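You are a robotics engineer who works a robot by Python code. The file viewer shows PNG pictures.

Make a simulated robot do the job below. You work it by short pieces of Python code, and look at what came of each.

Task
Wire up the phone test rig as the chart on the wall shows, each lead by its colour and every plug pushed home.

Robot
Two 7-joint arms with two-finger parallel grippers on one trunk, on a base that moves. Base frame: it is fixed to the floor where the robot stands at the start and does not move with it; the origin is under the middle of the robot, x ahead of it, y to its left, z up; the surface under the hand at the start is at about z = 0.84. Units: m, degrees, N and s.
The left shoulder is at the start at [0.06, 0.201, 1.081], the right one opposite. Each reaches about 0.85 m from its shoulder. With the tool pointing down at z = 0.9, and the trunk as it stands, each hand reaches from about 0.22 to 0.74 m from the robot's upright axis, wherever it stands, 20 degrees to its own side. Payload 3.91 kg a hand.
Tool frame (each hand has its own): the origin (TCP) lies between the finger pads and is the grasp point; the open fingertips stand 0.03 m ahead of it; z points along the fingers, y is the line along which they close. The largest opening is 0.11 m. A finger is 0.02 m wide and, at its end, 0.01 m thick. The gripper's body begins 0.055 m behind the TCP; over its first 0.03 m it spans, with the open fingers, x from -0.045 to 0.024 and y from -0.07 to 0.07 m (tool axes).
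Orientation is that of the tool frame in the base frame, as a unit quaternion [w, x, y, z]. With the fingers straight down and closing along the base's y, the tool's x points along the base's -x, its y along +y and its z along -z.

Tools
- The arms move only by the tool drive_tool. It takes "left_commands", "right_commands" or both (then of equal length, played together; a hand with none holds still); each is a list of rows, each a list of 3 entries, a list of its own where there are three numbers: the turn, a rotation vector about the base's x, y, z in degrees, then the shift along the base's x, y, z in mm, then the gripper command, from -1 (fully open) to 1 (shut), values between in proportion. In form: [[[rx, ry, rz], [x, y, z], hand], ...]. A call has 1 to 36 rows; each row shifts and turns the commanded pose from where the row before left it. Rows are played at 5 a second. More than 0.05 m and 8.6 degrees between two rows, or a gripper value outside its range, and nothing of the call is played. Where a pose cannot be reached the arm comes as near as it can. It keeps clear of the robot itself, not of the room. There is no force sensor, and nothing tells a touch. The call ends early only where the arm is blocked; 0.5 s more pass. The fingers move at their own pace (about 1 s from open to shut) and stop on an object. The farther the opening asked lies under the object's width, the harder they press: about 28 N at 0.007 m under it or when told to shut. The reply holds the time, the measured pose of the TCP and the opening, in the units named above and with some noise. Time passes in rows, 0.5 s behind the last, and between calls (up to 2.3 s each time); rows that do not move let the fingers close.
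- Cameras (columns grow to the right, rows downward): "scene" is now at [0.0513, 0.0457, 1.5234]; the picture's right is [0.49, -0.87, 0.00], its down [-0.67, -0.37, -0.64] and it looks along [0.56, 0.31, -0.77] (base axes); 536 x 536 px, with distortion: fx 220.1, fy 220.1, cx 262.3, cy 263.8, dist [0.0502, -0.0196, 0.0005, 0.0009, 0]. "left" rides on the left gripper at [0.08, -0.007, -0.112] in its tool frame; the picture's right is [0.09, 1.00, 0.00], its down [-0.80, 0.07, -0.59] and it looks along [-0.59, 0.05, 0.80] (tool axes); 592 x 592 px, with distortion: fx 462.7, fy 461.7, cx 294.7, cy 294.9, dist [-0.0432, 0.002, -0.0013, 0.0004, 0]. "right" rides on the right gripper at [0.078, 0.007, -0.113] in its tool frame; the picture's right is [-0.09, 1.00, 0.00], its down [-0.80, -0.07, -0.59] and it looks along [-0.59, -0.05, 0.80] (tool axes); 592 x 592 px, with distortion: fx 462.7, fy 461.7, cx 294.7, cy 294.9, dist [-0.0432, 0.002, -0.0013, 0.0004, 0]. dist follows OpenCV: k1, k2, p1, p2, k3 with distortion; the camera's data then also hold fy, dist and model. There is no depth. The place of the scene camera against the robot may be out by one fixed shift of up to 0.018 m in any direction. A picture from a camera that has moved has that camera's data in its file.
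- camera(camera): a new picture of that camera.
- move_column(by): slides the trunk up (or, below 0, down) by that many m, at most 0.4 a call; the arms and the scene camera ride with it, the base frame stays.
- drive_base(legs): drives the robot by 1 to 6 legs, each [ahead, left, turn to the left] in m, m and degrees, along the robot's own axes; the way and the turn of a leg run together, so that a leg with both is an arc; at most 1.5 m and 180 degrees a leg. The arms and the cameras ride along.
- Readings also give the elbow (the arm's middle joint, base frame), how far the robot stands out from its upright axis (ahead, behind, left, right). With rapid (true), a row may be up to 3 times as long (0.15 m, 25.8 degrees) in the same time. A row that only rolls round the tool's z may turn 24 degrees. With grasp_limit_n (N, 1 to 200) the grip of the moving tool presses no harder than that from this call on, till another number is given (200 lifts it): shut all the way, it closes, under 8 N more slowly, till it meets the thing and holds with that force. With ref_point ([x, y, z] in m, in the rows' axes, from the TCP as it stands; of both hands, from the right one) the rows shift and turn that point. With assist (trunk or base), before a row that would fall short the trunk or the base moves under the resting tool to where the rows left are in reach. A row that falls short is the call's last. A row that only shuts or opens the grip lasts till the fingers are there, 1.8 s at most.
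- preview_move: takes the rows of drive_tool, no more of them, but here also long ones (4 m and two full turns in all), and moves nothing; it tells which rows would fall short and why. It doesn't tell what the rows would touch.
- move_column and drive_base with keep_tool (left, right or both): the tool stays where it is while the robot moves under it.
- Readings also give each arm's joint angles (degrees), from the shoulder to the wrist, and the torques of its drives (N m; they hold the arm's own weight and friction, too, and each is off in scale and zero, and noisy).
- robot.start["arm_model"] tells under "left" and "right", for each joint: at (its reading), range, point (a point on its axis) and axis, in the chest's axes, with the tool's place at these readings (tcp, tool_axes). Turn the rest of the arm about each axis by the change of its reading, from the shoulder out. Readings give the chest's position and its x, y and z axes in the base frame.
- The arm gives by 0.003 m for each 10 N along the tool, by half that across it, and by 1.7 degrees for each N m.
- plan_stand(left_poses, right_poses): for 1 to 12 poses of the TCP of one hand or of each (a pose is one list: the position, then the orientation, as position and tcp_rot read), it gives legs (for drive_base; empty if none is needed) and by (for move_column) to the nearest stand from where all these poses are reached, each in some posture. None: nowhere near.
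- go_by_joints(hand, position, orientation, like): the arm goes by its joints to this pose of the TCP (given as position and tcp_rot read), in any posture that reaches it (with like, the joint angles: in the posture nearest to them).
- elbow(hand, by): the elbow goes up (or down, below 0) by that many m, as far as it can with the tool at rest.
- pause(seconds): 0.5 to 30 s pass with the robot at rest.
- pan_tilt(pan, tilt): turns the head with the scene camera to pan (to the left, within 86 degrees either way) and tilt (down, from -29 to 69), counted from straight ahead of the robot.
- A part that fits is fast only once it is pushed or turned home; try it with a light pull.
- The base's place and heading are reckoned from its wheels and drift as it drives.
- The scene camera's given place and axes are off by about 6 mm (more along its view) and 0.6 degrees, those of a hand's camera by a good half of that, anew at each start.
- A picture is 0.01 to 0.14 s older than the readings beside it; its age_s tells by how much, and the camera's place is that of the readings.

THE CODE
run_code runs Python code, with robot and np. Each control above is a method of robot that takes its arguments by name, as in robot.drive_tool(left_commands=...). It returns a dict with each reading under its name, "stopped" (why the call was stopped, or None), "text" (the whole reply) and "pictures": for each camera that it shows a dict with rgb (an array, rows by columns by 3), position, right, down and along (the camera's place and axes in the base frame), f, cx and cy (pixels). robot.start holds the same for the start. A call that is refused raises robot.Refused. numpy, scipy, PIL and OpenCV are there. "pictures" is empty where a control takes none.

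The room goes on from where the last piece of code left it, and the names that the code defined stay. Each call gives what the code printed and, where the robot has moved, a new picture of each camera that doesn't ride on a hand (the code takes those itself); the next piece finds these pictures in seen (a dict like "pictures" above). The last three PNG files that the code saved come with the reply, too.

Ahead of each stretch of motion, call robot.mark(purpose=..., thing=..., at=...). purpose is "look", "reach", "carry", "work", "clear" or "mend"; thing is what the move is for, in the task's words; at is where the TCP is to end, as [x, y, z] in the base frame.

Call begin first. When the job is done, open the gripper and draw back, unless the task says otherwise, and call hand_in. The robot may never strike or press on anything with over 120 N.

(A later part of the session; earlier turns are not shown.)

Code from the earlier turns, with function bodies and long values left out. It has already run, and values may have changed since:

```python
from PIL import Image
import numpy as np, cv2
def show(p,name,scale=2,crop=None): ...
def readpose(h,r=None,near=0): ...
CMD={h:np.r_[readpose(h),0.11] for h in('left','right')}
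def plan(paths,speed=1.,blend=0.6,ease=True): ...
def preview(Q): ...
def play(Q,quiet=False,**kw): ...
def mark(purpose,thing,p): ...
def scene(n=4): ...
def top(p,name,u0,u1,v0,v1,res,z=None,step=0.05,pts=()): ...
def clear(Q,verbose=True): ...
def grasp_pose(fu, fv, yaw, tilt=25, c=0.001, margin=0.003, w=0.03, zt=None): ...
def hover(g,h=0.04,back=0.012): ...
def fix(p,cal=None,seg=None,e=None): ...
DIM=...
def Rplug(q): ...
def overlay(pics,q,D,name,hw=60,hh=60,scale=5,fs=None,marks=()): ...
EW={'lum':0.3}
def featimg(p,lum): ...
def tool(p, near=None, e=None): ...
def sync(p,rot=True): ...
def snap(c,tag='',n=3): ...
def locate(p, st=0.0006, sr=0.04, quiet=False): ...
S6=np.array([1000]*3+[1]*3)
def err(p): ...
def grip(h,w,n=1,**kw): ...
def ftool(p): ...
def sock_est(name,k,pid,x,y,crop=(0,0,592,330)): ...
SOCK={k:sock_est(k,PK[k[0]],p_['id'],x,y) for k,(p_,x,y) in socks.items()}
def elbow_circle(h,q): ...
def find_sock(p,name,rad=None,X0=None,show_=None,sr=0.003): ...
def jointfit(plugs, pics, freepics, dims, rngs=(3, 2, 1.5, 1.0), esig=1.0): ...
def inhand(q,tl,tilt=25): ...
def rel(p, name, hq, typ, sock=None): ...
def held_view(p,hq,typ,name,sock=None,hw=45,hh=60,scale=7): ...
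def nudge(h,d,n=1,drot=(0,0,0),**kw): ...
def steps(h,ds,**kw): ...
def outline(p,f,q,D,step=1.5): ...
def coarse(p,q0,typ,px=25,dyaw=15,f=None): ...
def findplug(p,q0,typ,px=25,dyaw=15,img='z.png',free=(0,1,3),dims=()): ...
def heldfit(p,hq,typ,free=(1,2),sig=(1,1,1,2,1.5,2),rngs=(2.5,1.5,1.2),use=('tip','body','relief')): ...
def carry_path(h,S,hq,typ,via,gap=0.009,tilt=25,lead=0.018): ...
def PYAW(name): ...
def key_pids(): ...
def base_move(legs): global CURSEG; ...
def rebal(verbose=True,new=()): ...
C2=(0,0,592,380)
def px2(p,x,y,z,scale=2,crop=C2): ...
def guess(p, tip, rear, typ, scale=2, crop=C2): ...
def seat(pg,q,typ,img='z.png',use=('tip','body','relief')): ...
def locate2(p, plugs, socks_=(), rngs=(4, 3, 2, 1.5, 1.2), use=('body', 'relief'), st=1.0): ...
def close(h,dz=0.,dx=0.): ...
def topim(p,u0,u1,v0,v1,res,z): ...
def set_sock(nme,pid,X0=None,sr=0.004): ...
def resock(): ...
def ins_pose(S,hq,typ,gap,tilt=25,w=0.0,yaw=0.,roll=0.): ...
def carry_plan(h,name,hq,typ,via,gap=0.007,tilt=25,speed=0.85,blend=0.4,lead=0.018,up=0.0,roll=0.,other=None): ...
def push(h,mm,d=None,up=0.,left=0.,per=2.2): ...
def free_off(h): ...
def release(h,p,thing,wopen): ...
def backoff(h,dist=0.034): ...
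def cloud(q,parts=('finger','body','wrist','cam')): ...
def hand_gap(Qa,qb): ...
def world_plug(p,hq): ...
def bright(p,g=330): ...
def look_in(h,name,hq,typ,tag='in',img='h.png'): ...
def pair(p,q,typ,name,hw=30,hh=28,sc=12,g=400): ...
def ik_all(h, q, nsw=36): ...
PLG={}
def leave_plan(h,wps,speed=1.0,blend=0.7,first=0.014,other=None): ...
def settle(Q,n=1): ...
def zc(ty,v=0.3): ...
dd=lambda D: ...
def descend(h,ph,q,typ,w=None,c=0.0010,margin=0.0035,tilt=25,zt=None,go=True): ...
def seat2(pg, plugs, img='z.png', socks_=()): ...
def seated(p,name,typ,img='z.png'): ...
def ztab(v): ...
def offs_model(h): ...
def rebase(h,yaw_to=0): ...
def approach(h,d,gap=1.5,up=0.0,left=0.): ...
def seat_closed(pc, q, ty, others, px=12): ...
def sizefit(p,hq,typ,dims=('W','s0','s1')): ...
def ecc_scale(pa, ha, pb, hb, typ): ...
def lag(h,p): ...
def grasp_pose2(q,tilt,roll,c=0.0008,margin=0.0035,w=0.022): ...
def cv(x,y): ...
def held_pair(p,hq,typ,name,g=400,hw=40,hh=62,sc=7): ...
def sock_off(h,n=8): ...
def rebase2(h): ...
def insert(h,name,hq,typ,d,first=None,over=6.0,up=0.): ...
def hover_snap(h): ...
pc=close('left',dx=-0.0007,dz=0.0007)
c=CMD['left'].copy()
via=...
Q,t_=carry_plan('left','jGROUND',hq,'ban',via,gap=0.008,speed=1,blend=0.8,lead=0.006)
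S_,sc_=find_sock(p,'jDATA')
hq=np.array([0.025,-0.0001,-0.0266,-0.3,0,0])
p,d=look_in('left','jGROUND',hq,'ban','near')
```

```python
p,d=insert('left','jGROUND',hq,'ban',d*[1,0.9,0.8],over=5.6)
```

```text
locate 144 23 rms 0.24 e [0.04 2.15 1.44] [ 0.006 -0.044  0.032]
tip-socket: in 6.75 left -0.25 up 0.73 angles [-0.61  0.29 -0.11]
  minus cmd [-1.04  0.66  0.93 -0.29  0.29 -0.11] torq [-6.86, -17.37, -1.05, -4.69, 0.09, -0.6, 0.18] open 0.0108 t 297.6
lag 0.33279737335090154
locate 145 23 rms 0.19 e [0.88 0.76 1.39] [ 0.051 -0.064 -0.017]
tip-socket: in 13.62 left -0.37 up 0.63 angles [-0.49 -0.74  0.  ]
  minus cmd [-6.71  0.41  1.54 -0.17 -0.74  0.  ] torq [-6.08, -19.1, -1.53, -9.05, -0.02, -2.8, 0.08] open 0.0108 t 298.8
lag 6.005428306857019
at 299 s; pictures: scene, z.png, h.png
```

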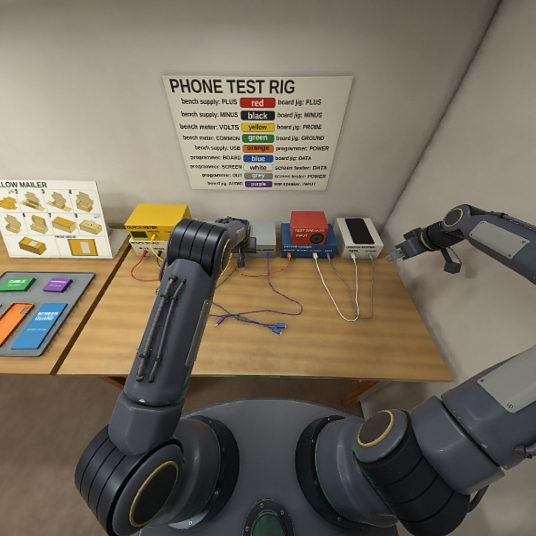

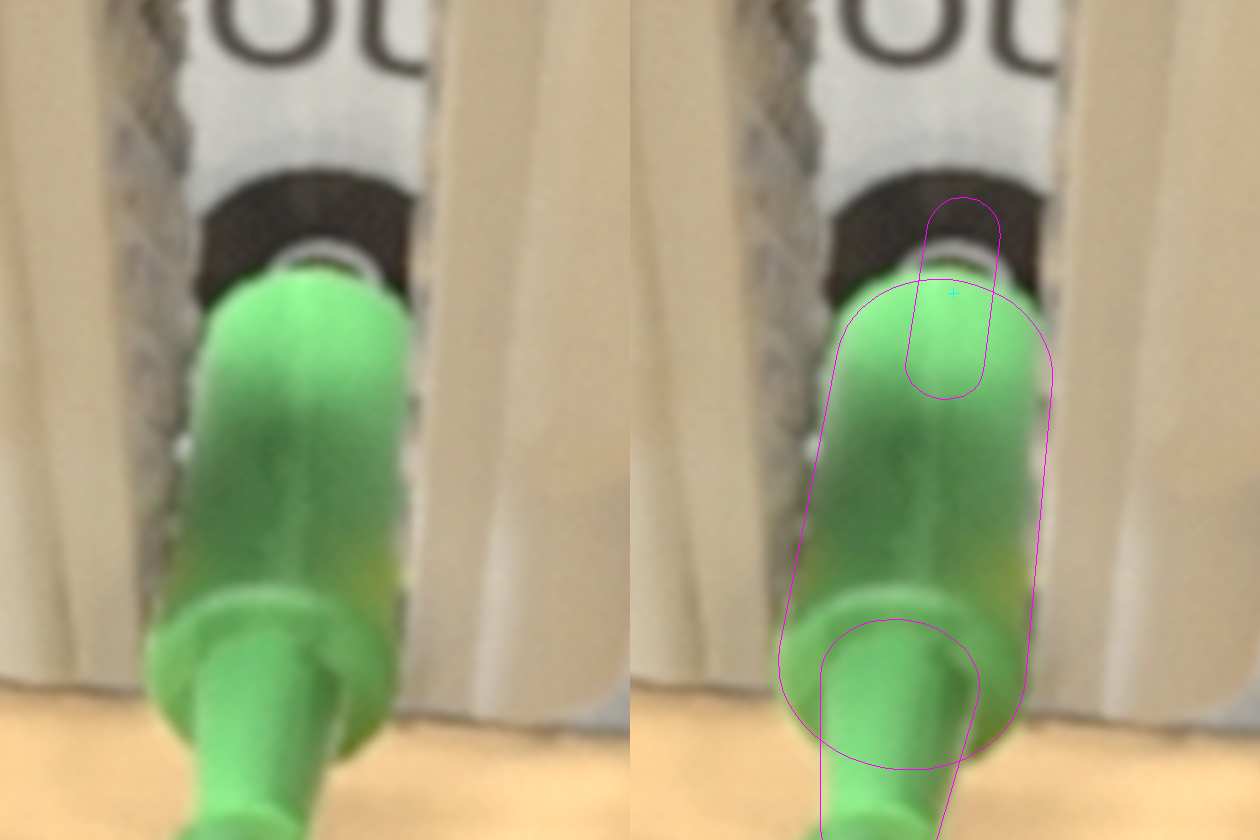

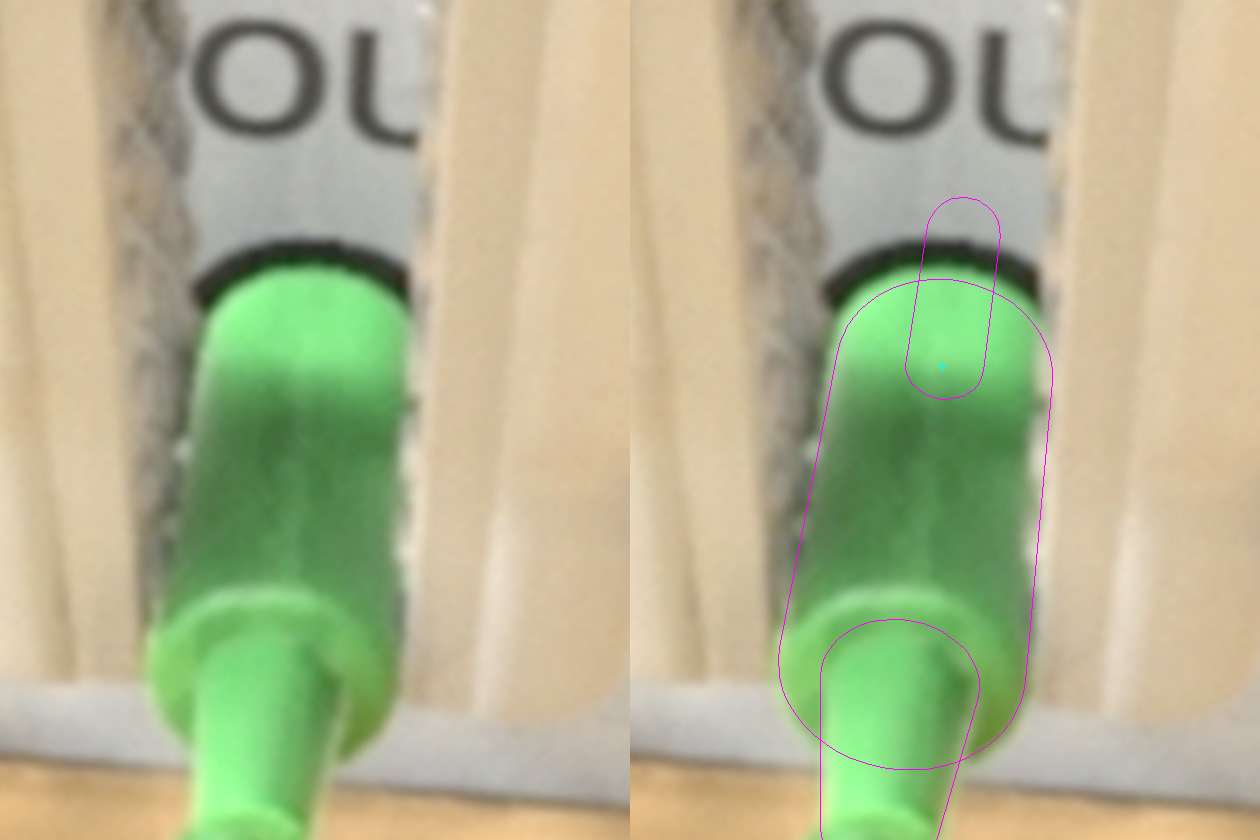

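```python
release('left',p,'green plug in board jig GROUND',0.024)
mid=np.array([0.575,0.125,0.985,-85,20,0,0.024])
g=grasp_pose(0.473,-0.008,-122,w=0.024)
Q=leave_plan('left',[np.array([0.72,0.13,0.97,-16,24,0,0.024]),mid],speed=1.05,blend=0.7);clear(Q['left']);r=preview(Q)
if 'every row' in r['text']:
    mark('reach','blue lead, small plug',g);play(Q)
    pm=snap('left','mid',5);pm['e']=np.zeros(6);show(pm,'h.png',2,C2);top(fix(pm),'t.png',0.44,0.66,-0.12,0.26,0.0003,z=0.843)
    ps=scene(5);top(ps,'s.png',0.33,0.84,-0.45,0.6,0.001)
```

```text
clearance [(('finger', 'jig'), np.float64(10.5)), (('finger', 'table'), np.float64(40.0)), (('body', 'jig'), np.float64(61.3)), (('wrist', 'jig'), np.float64(101.2))]
14 rows: every row is in reach
t 303.0 left read [  0.5753   0.1246   0.9834 -85.5291  20.2906  -0.2442] cmd [  0.575   0.125   0.985 -85.     20.      0.      0.024] open 0.0239 q [-6.7, 33.6, 5.2, 98.8, -4.0, 46.5, -72.3]
at 303 s; pictures: scene, h.png, t.png, s.png
```

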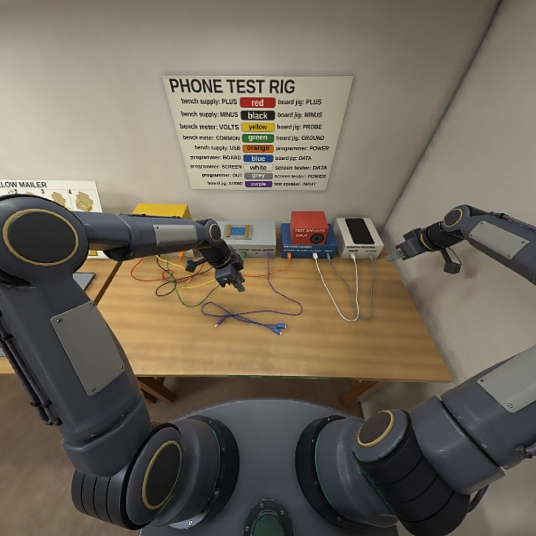

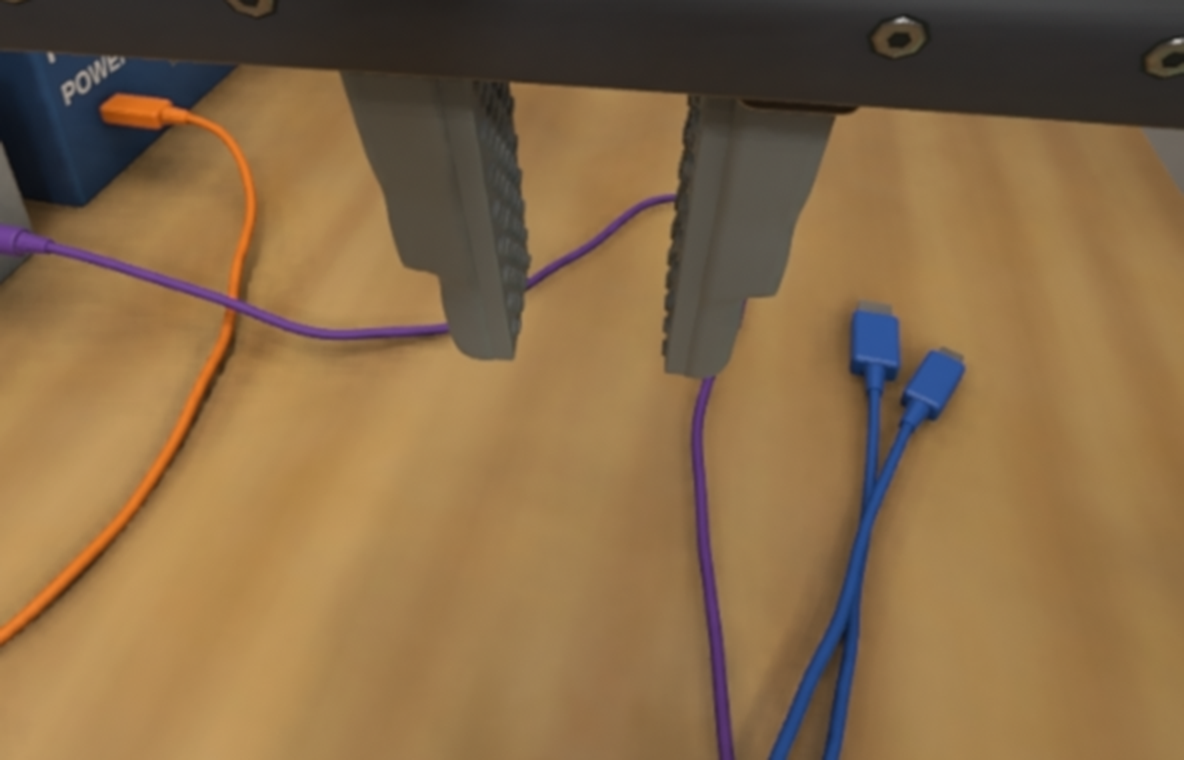

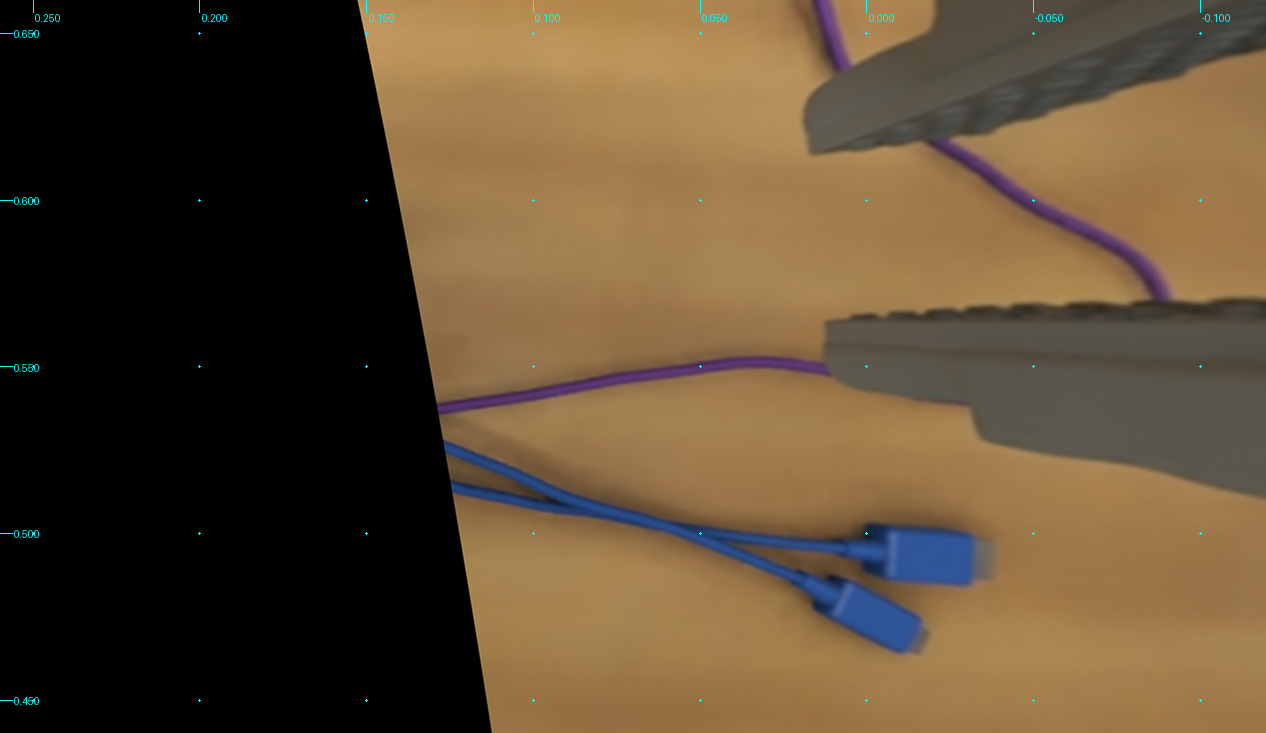

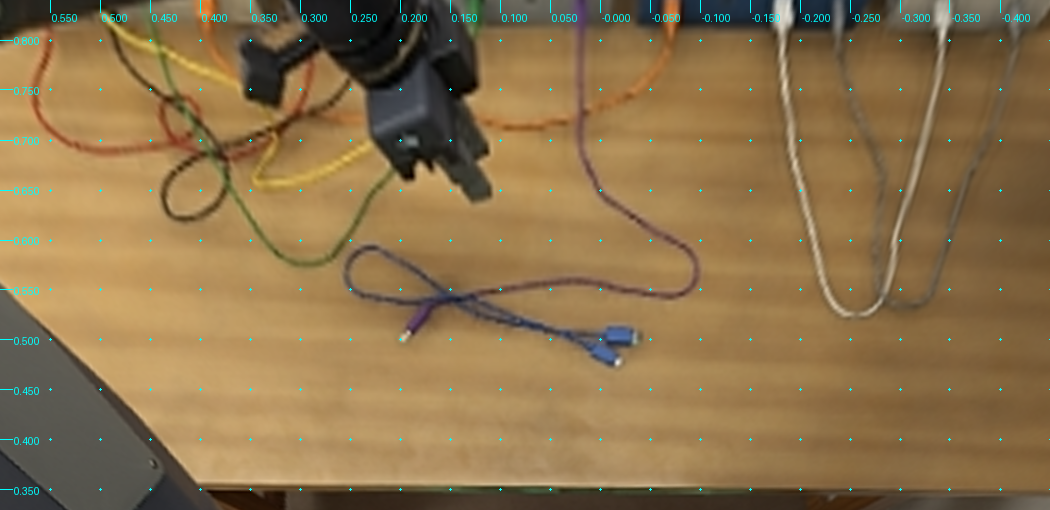

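```python
EW.update(ch=0.9,rgb=0.25)
qC=findplug(pm,guess(pm,(954,351),(920,408),'C'),'C',px=6,dyaw=9,img=None)
qA=findplug(pm,guess(pm,(875,304),(875,370),'A'),'A',px=6,dyaw=9,img=None)
g=grasp_pose(qC[0]+0.003,qC[1]+0.001,qC[3],w=0.019);hv=hover(g,0.04,back=-0.004)
Q=plan({'left':[np.array([0.50,0.04,0.945,-108,24,0,0.019]),hv]},speed=1.0,blend=0.9);clear(Q['left']);r=preview(Q)
if 'every row' in r['text']:
    play(Q);ph=hover_snap('left');show(ph,'h.png',2,C2)
    q=findplug(ph,qC,'C',px=25,dyaw=9,img=None);q2=findplug(ph,qA+np.r_[q[:3]-qC[:3],0,0,0],'A',px=12,dyaw=9,img=None)
    Image.fromarray(np.hstack([overlay([ph],a,DIM[t],None,50,55,6) for a,t in((q,'C'),(q2,'A'))])).save('z.png')
    for x_ in(0.0079,0,-0.0125,-0.025): print(x_,np.round(Rplug(q).T@(q2[:3]+Rplug(q2)@[x_,-0.0077 if x_<=0 else -0.006,0]-q[:3])*1000,1))
```

```text
length 32.8
coarse [   0.4706   -0.0097    0.8436 -118.1418    0.        0.    ] 4.83
plug [ 0.4706 -0.0106  0.8436] [-117.03    0.      0.  ] {} med 0.27 n 105 sd [0.12 0.16 0.36]
length 34.2
coarse [  0.4937  -0.0254   0.8444 -94.5956   0.       0.    ] 4.72
plug [ 0.4932 -0.0261  0.8444] [-94.52   0.     0.  ] {} med 0.20 n 116 sd [0.11 0.12 0.35]
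clearance [(('finger', 'table'), np.float64(41.0)), (('cam', 'table'), np.float64(109.9)), (('body', 'table'), np.float64(112.1)), (('wrist', 'table'), np.float64(136.5))]
6 rows: every row is in reach
t 304.7 left read [   0.4814    0.0083    0.9114 -117.6487   25.1051   -0.077 ] cmd [   0.483     0.0088    0.9128 -117.034    25.        0.        0.019 ] open 0.0197 q [-10.9, 47.3, 15.8, 105.4, -7.9, 38.5, -86.7]
locate: no features
tool [   0.4801    0.0058    0.9112 -117.5294   25.0446   -0.1049] minus cmd [-2.94 -3.   -1.59 -0.5   0.04 -0.1 ] open 0.0197
coarse [   0.4697   -0.0097    0.8436 -118.034     0.        0.    ] 4.72
plug [ 0.4696 -0.0096  0.8436] [-117.91    0.      0.  ] {} med 0.30 n 204 sd [0.05 0.05 0.15]
coarse [  0.4926  -0.0253   0.8444 -94.5223   0.       0.    ] 4.71
plug [ 0.4924 -0.0252  0.8444] [-94.22   0.     0.  ] {} med 0.25 n 222 sd [0.04 0.04 0.14]
0.0079 [12.7 25.1  0.8]
0 [ 6.2 20.4  0.8]
-0.0125 [-5.3 15.4  0.8]
-0.025 [-16.7  10.4   0.8]
at 305 s; pictures: scene, h.png, z.png
```

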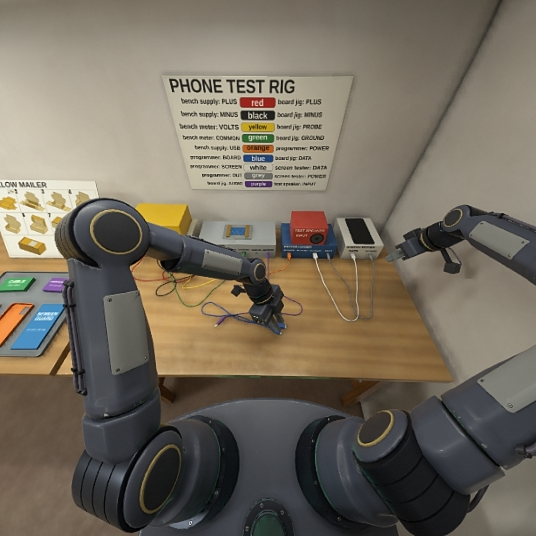

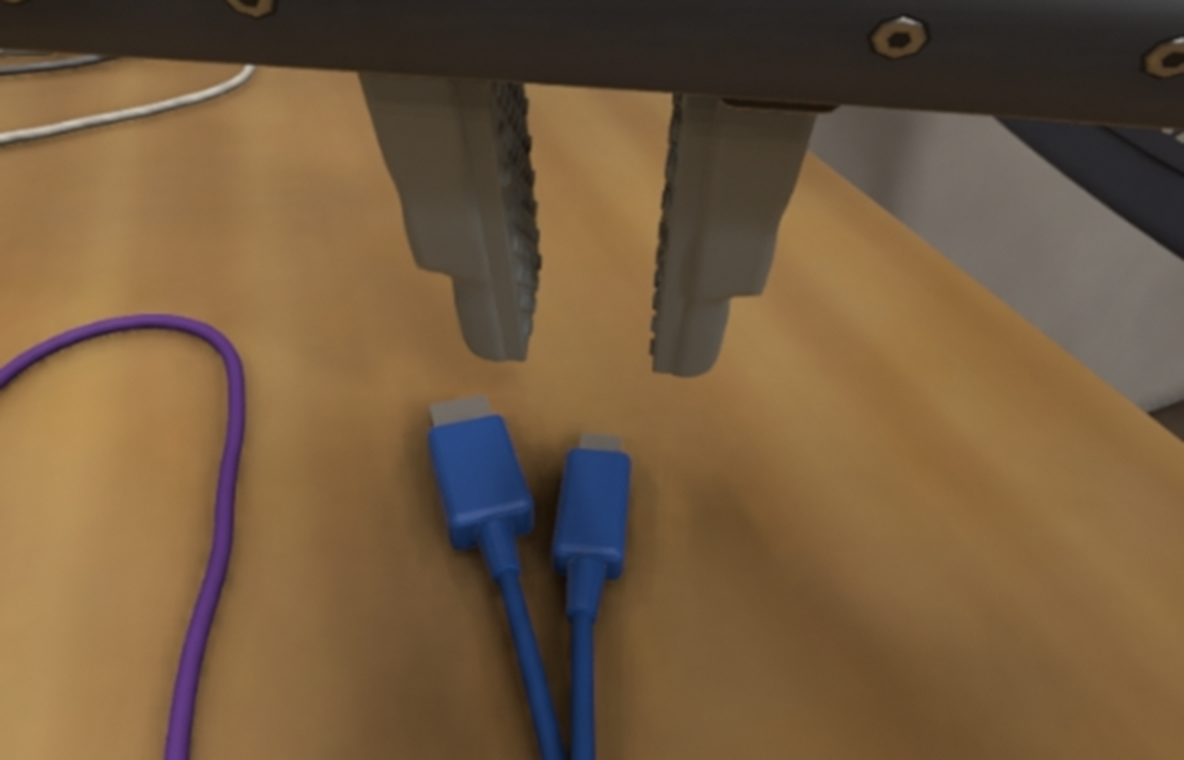

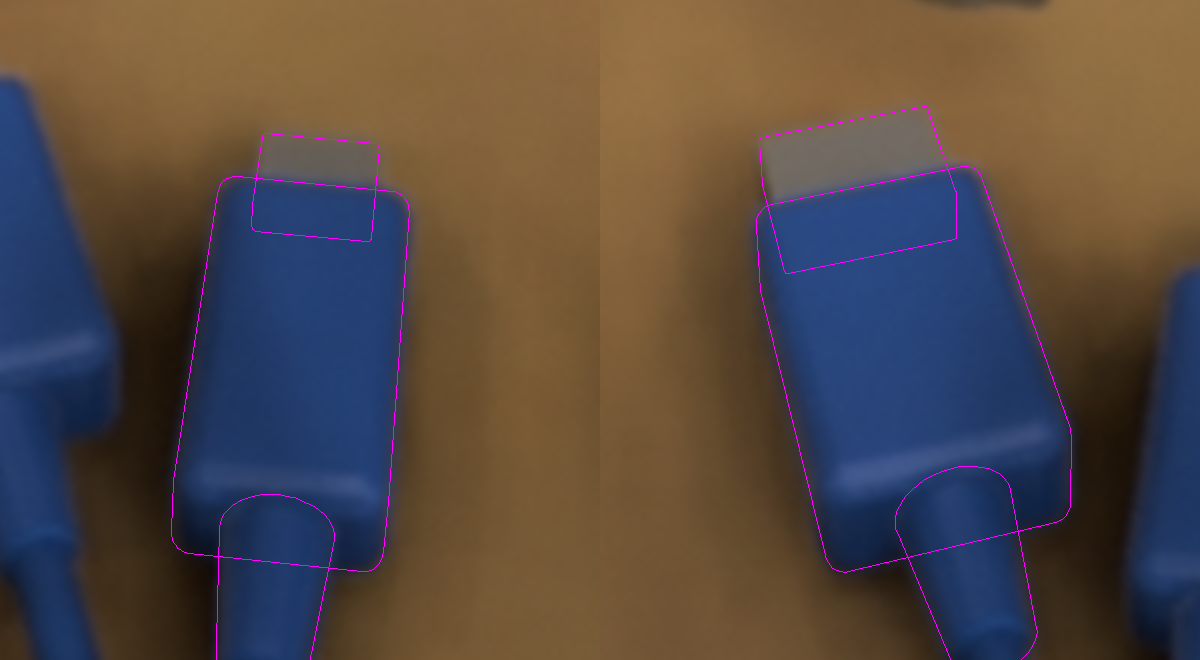

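```python
PLG['bC']=q.copy();PLG['bA']=q2.copy();Rq=Rplug(q)
qs=q.copy();qs[:3]+=Rq@[0.028,-0.0008,0]
pg=descend('left',ph,qs,'C',w=0.019,c=0.002)
hz=seat2(pg,[(q,'C'),(q2,'A')]);show(pg,'h.png',2,C2)
```

```text
clearance [(('finger', 'table'), np.float64(1.9)), (('cam', 'table'), np.float64(70.8)), (('body', 'table'), np.float64(73.0)), (('wrist', 'table'), np.float64(97.4))]
locate: no features
tool [   0.4686   -0.0108    0.8793 -117.4168   25.1759    0.4563] minus cmd [1.01 0.88 5.61 0.49 0.18 0.46] open 0.0197
read-cmd [3.99 3.33 6.   0.4  0.23 0.56] q [-12.8, 52.2, 14.6, 106.3, -9.1, 32.0, -85.1] torq [-4.97, -9.66, 1.58, -0.65, 0.02, -0.09, 0.3]
shift [-0.41 -1.06 -1.27]
tool [   0.4691   -0.0122    0.878  -117.4168   25.1759    0.4563] minus cmd [ 1.52 -0.53  4.34  0.49  0.18  0.46] open 0.0197
inhand [-0.0026 -0.001  -0.0344 -0.4921 -0.172  -0.4578] tip clearance 6.3 margin -24.4
at 306 s; pictures: scene, z.png, h.png
```

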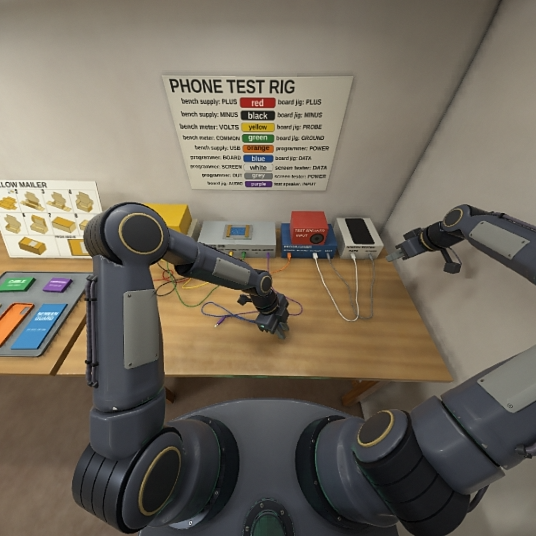

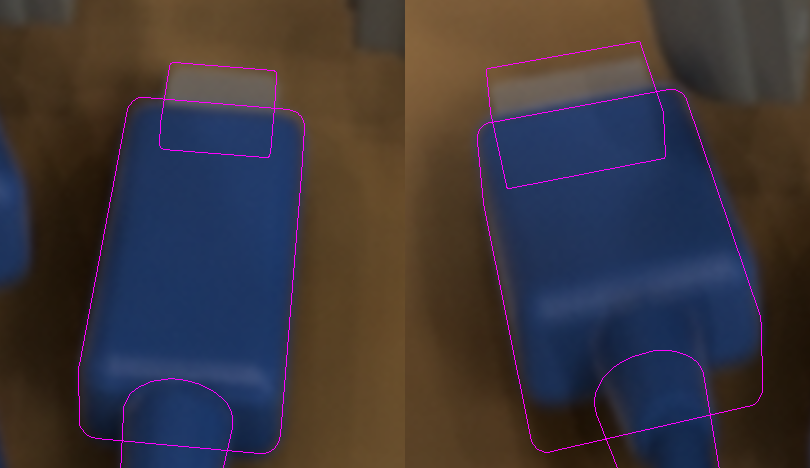

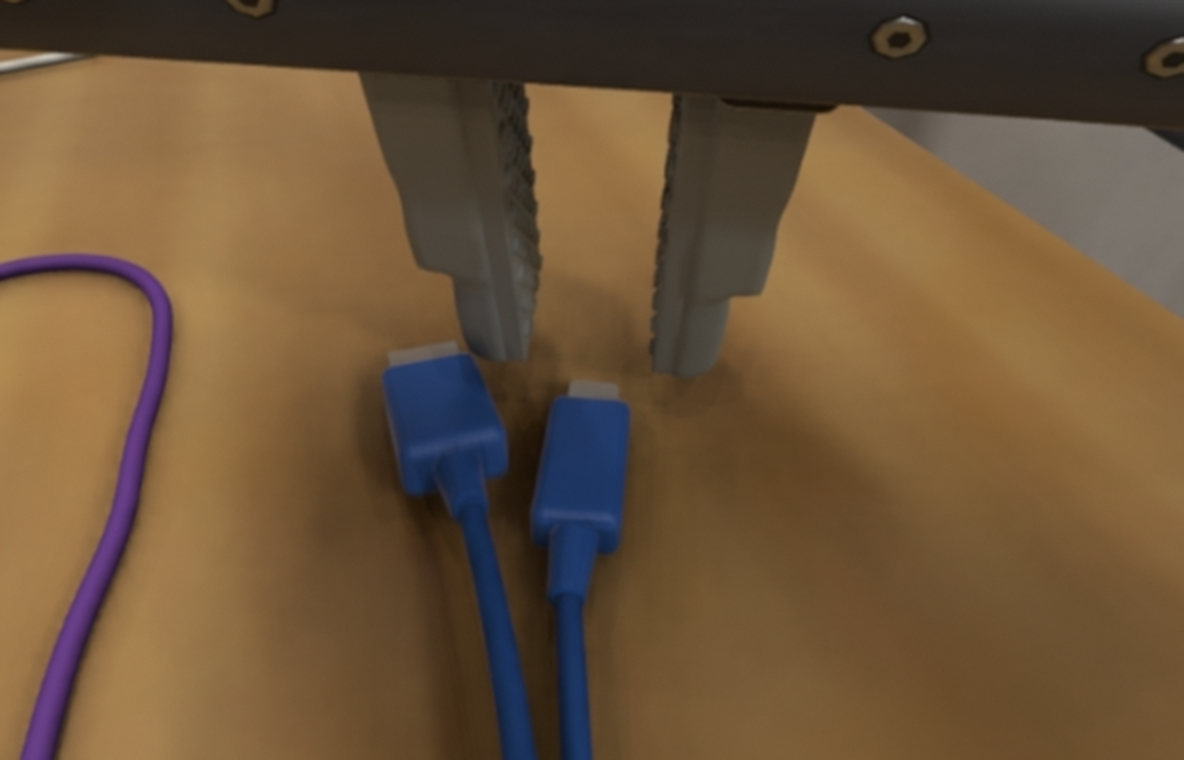

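```python
c=CMD['left'].copy();a=c.copy();a[2]+=0.007;b=a.copy();b[:3]+=Rq@[0.003,-0.0025,0.001]
mark('mend','blue lead, finger off the big plug',b)
play({'left':np.array([a,b])},quiet=True)
p=snap('left','hover');p['tilt']=25;p['e']=np.zeros(6);err(p);print(p['rd']['left_joint torques'])
hz=seat2(p,[(q,'C')],img=None);show(p,'h.png',2,C2)
q2n=findplug(p,q2,'A',px=12,dyaw=12,img=None)
Image.fromarray(np.hstack([overlay([p],a_,DIM[t],None,50,62,6) for a_,t in((q,'C'),(q2n,'A'))])).save('z.png')
for x_ in(0.0079,0,-0.0125,-0.025): print(x_,np.round(Rplug(q).T@(q2n[:3]+Rplug(q2n)@[x_,-0.0077 if x_<=0 else -0.006,0]-q[:3])*1000,1))
```

```text
tool [   0.4661   -0.0107    0.881  -117.4764   25.1509   -0.0048] minus cmd [ 2.08  2.41 -0.7   0.43  0.15 -0.  ] open 0.0197
[-5.11, -14.61, 3.05, -2.65, 0.36, 0.06, 0.15]
shift [-0.16  0.09  0.12]
tool [   0.4651   -0.0128    0.8811 -117.4764   25.1509   -0.0048] minus cmd [ 1.09  0.37 -0.57  0.43  0.15 -0.  ] open 0.0197
inhand [-0.005   0.0026 -0.0375 -0.4325 -0.1509  0.0037] tip clearance 9.4 margin -26.7
coarse [  0.4916  -0.0259   0.8444 -96.2173   0.       0.    ] 4.71
plug [ 0.4916 -0.0257  0.8444] [-96.89   0.     0.  ] {} med 0.27 n 266 sd [0.03 0.04 0.1 ]
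0.0079 [13.4 24.2  0.8]
0 [ 6.7 19.8  0.8]
-0.0125 [-5.  15.3  0.8]
-0.025 [-16.7  10.8   0.8]
at 307 s; pictures: scene, h.png, z.png
```

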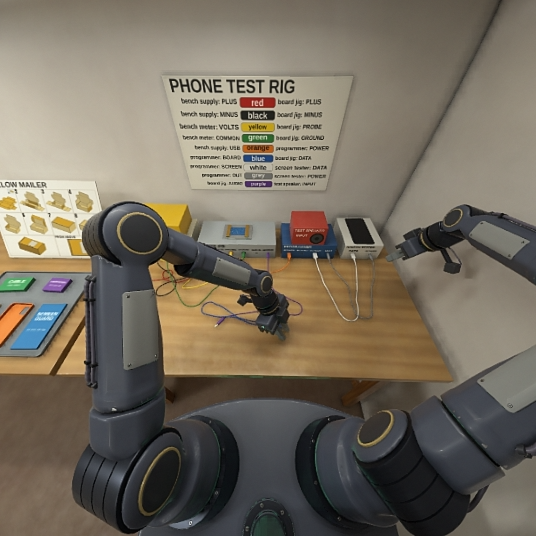

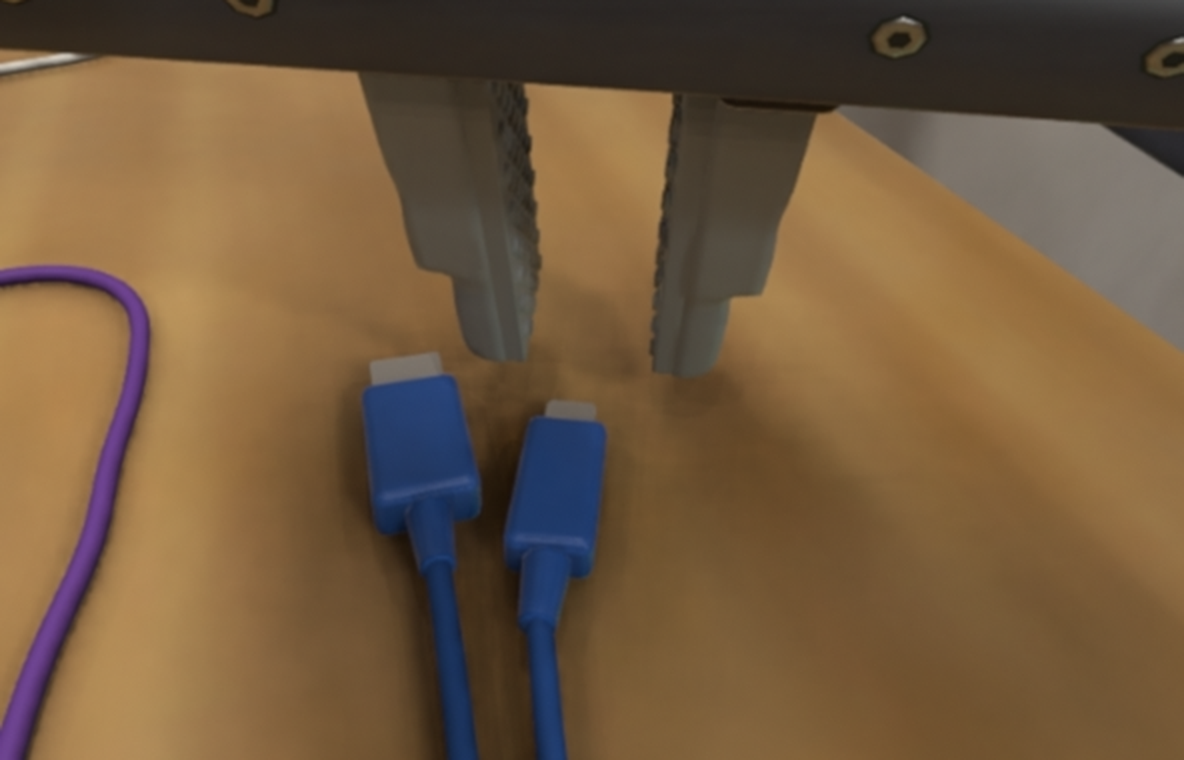

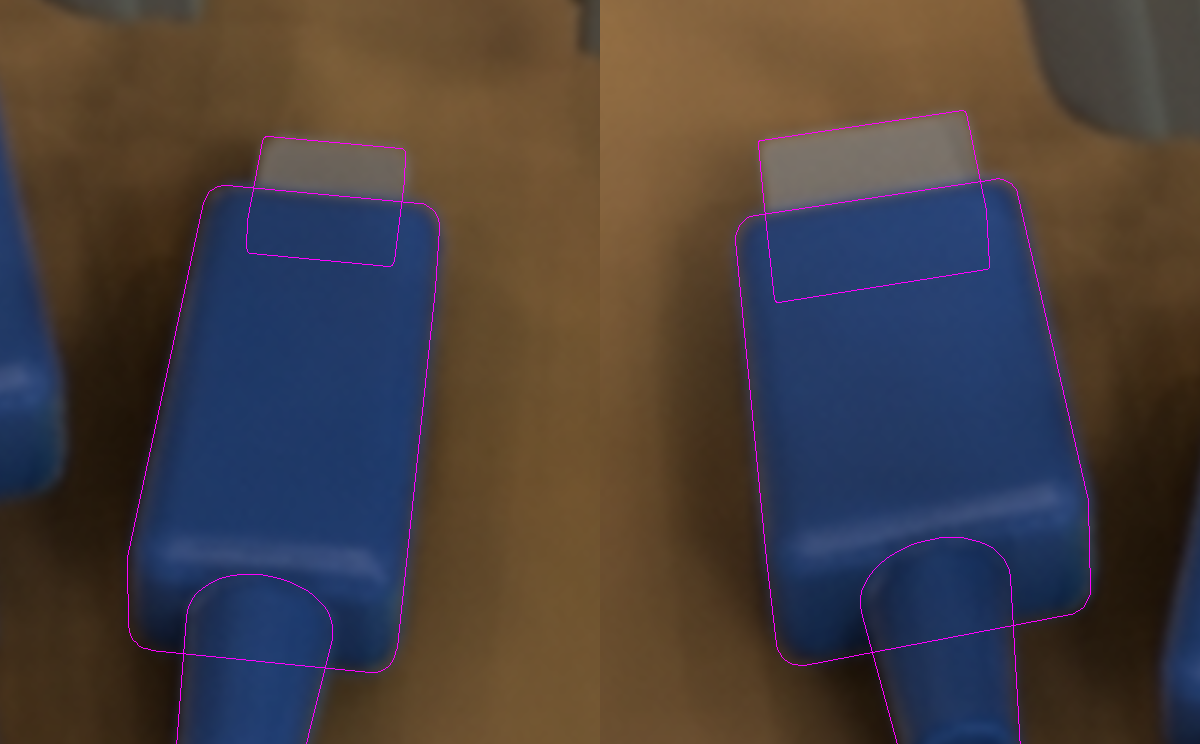

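```python
PLG['bA']=q2n.copy()
c=CMD['left'].copy();ds=[[0,0,-4.4],[0,0,-3.4],[-3.5,1.6,0],[-7,0.5,0],[-8,0.3,0],[-7.5,0,0],[-4.5,0,0]]
ds=[Rq@np.array(x,float) for x in ds]
mark('reach','blue lead, small plug',c+np.r_[np.sum(ds,0)/1000,0,0,0,0])
steps('left',ds)
pg=snap('left','atgrasp');pg['tilt']=25;pg['e']=p['e'].copy();err(pg);print('read-cmd',np.round((readpose('left',near=CMD['left'][3])-CMD['left'][:6])*S6,2),pg['rd']['left_joint torques'])
hz=seat2(pg,[(q,'C')]);show(pg,'h.png',2,C2)
```

```text
tool [   0.4796    0.0117    0.8742 -117.3309   25.1189   -0.1612] minus cmd [-0.76 -1.    0.34  0.58  0.12 -0.16] open 0.0197
read-cmd [3.63 4.14 3.1  0.3  0.1  0.08] [-5.84, -13.99, 2.89, -2.66, 0.29, -0.04, 0.2]
shift [0.5  0.65 0.64]
tool [   0.481     0.0134    0.8749 -117.3309   25.1189   -0.1612] minus cmd [ 0.57  0.69  0.98  0.58  0.12 -0.16] open 0.0197
inhand [ 0.0256  0.0005 -0.0313 -0.578  -0.1205  0.16  ] tip clearance 3.1 margin 3.8
at 309 s; pictures: scene, z.png, h.png
```

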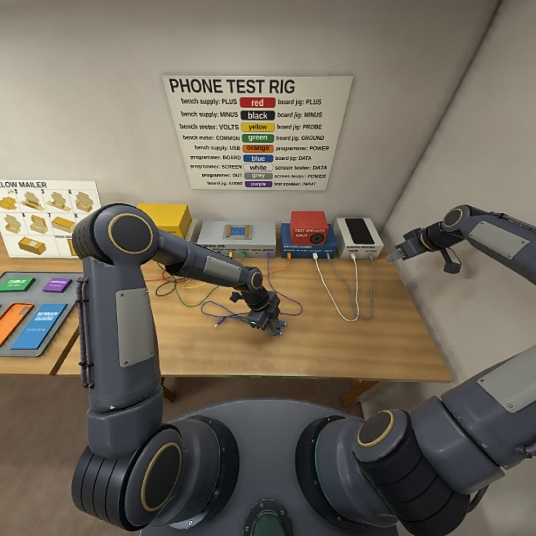

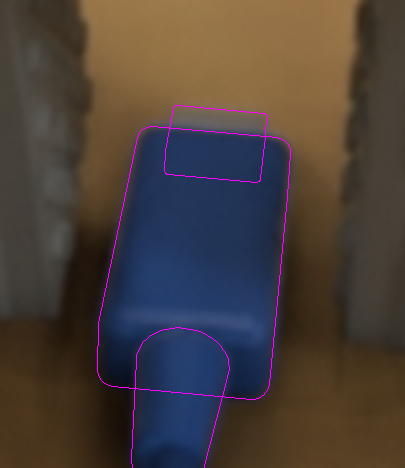

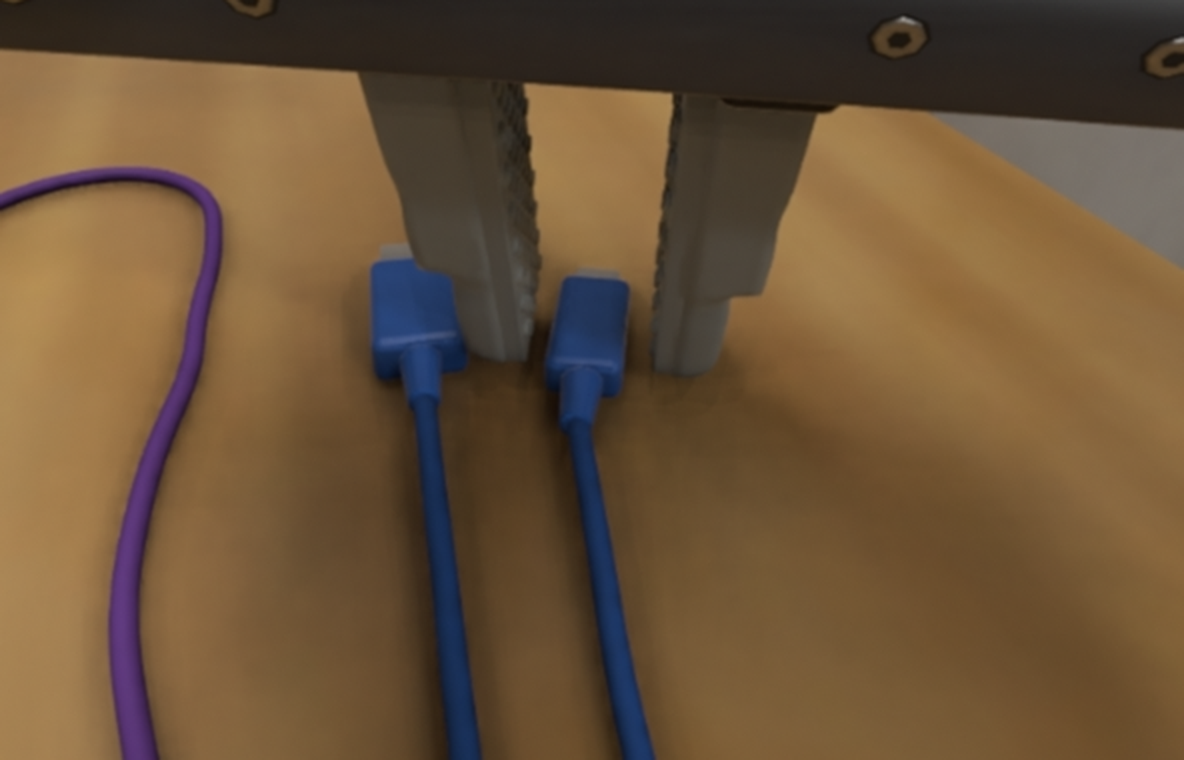

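```python
pc=close('left',dz=-0.002);pc['tilt']=25
print('read-cmd',np.round((readpose('left',near=CMD['left'][3])-CMD['left'][:6])*S6,2),pc['rd']['left_joint torques'])
hq=heldfit(pc,[0.0253,0,-0.0291,0,0,0],'C');h2=heldfit(pc,hq,'C',free=(0,1,2,3,4),sig=(3,1,3,2,3,2));held_pair(pc,hq,'C','h.png',g=380);show(pc,'s.png',2,C2)
```

```text
open 0.0118
read-cmd [ 1.95  2.67  1.8   0.32  0.21 -0.17] [-5.36, -14.89, 3.2, -2.52, 0.34, -0.01, 0.15]
plug [ 0.0253 -0.0001 -0.0289] [0. 0. 0.] {} med 0.31 n 187 sd [0.03 0.04]
plug [ 0.031   0.0005 -0.0328] [0.48 2.69 0.  ] {} med 0.35 n 190 sd [0.77 0.08 0.52 0.19 0.57]
at 310 s; pictures: scene, h.png, s.png
```

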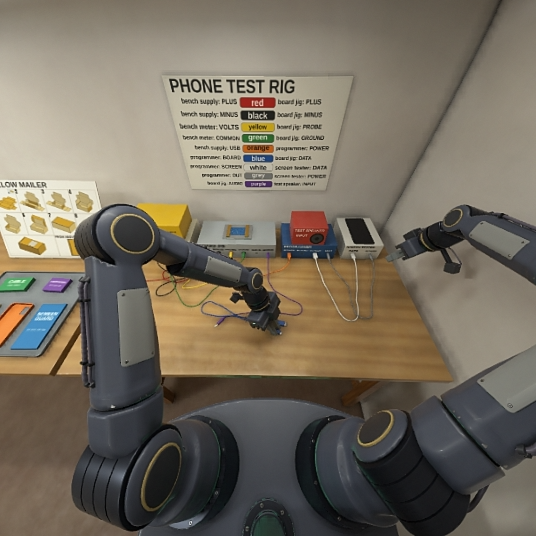

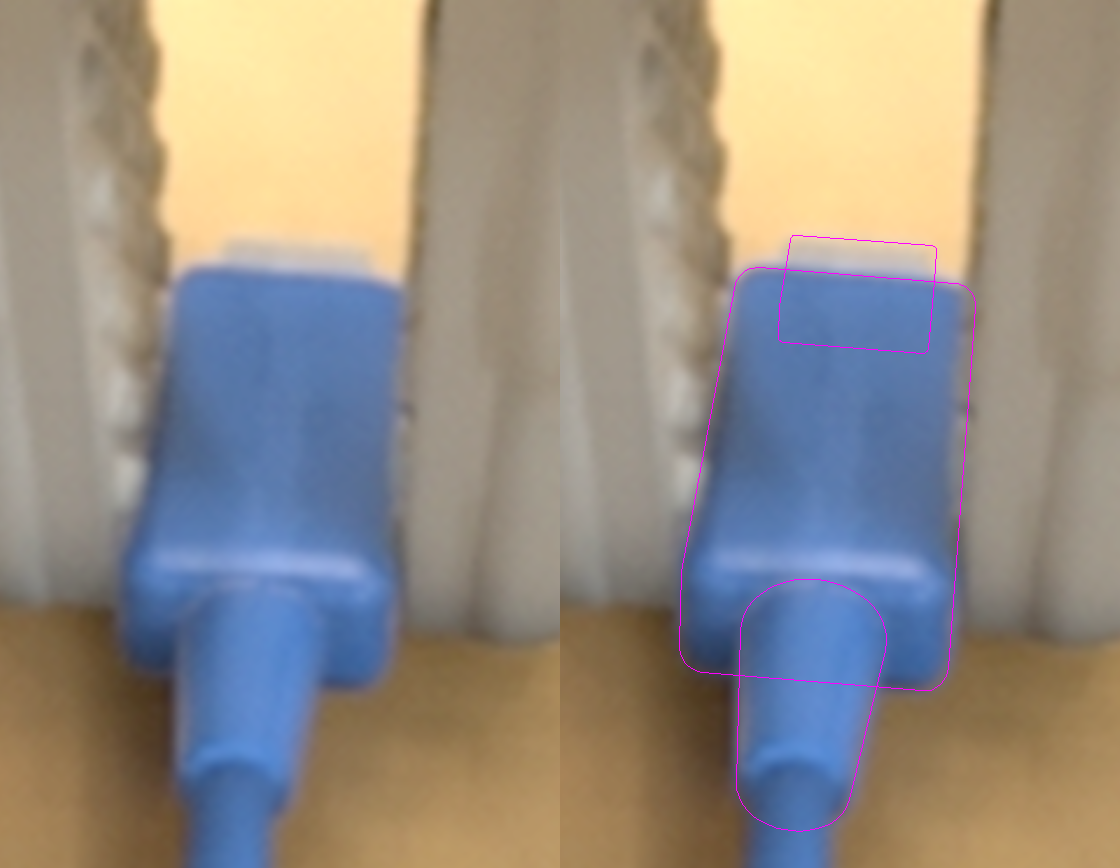

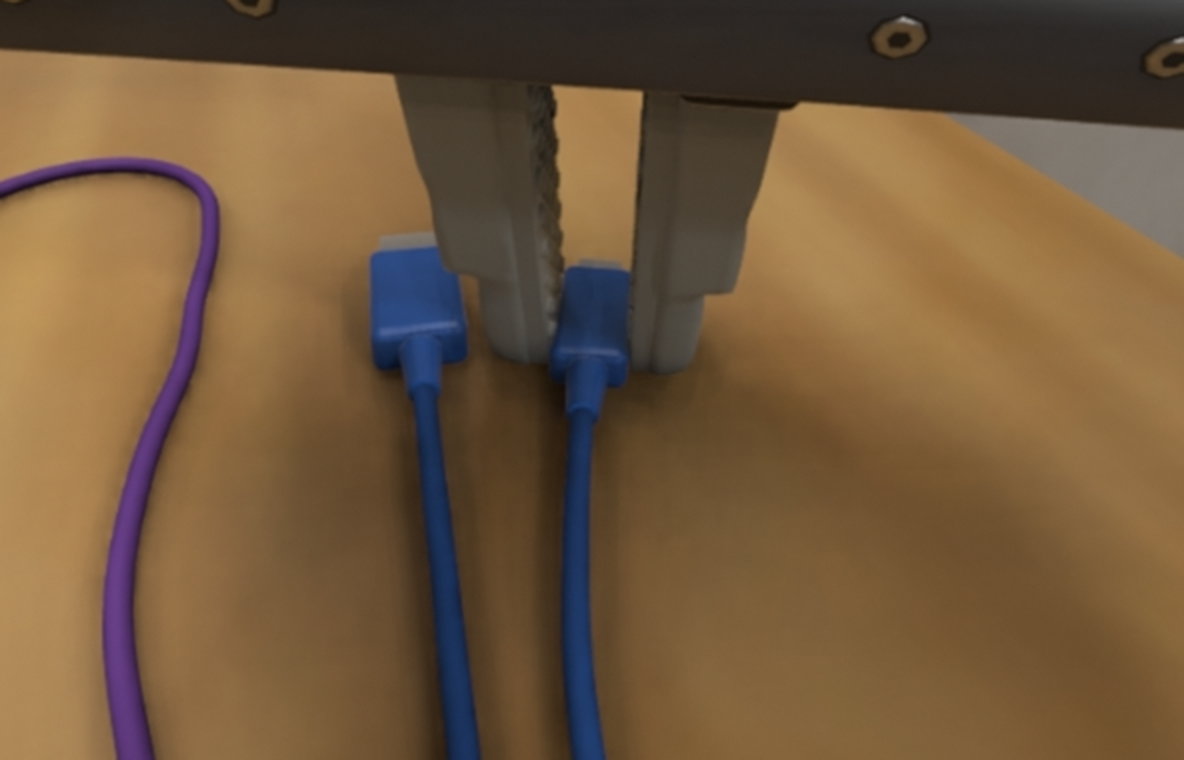

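```python
hq=heldfit(pc,[0.0257,0,-0.0292,0,0,0],'C')
rebase2('left');c=CMD['left'].copy()
via=[c+[0.0,0.0,0.04,2,0,0,0],np.array([0.56,0.05,0.975,-75,25,0,0]),np.array([0.67,0.078,0.965,-22,25,0,0]),np.array([0.73,0.076,0.92,-2,25,0,0])]
Q,t_=carry_plan('left','jDATA',hq,'C',via,gap=0.008,speed=1,blend=0.8,lead=0.010)
clear(Q['left']);r=preview(Q)
if 'every row' in r['text']:
    mark('carry','blue small plug to board jig DATA',t_+[0.0138,0,0,0,0,0,0]);play(Q)
    p,d=look_in('left','jDATA',hq,'C','pre');show(p,'s.png',2,C2)
    h2=heldfit(p,hq,'C',free=(1,2,3,4));S_,sc_=find_sock(p,'jDATA');print(np.round((S_-SOCK['jDATA'])*1000,2),sc_)
    ps=scene(5);top(ps,'t.png',0.33,0.84,-0.45,0.6,0.001)
```

```text
plug [ 0.0257 -0.0001 -0.0292] [0. 0. 0.] {} med 0.29 n 187 sd [0.03 0.04]
rebase2 [3.  3.6 3.2]
clearance [(('finger', 'jig'), np.float64(17.6)), (('finger', 'table'), np.float64(19.1)), (('body', 'jig'), np.float64(54.7)), (('body', 'pro'), np.float64(66.1))]
19 rows: every row is in reach
t 314.0 left read [ 0.7675  0.073   0.8994 -0.1361 25.008   0.2631] cmd [ 0.768   0.0761  0.9014 -0.3157 25.      0.      0.    ] open 0.0118 q [-35.0, 69.8, -36.0, 65.7, 10.8, 32.5, 12.6]
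locate 152 12 rms 0.19 e [1.55 0.68 1.94] [ 0.02  -0.006 -0.005]
tip-socket: in -7.17 left -0.81 up -1.06 angles [0.05 0.17 0.24]
  minus cmd [ 0.74 -1.18 -1.16  0.37  0.17  0.24] torq [-6.53, -18.88, -1.71, -5.56, 0.04, -0.42, 0.15] open 0.0118 t 314.0
plug [ 0.0257  0.0006 -0.0289] [ 0.7  -0.15  0.  ] {} med 0.32 n 166 sd [0.08 0.06 0.22 0.32]
[0.   0.14 0.04] 0.953
at 314 s; pictures: scene, h.png, s.png, t.png
```

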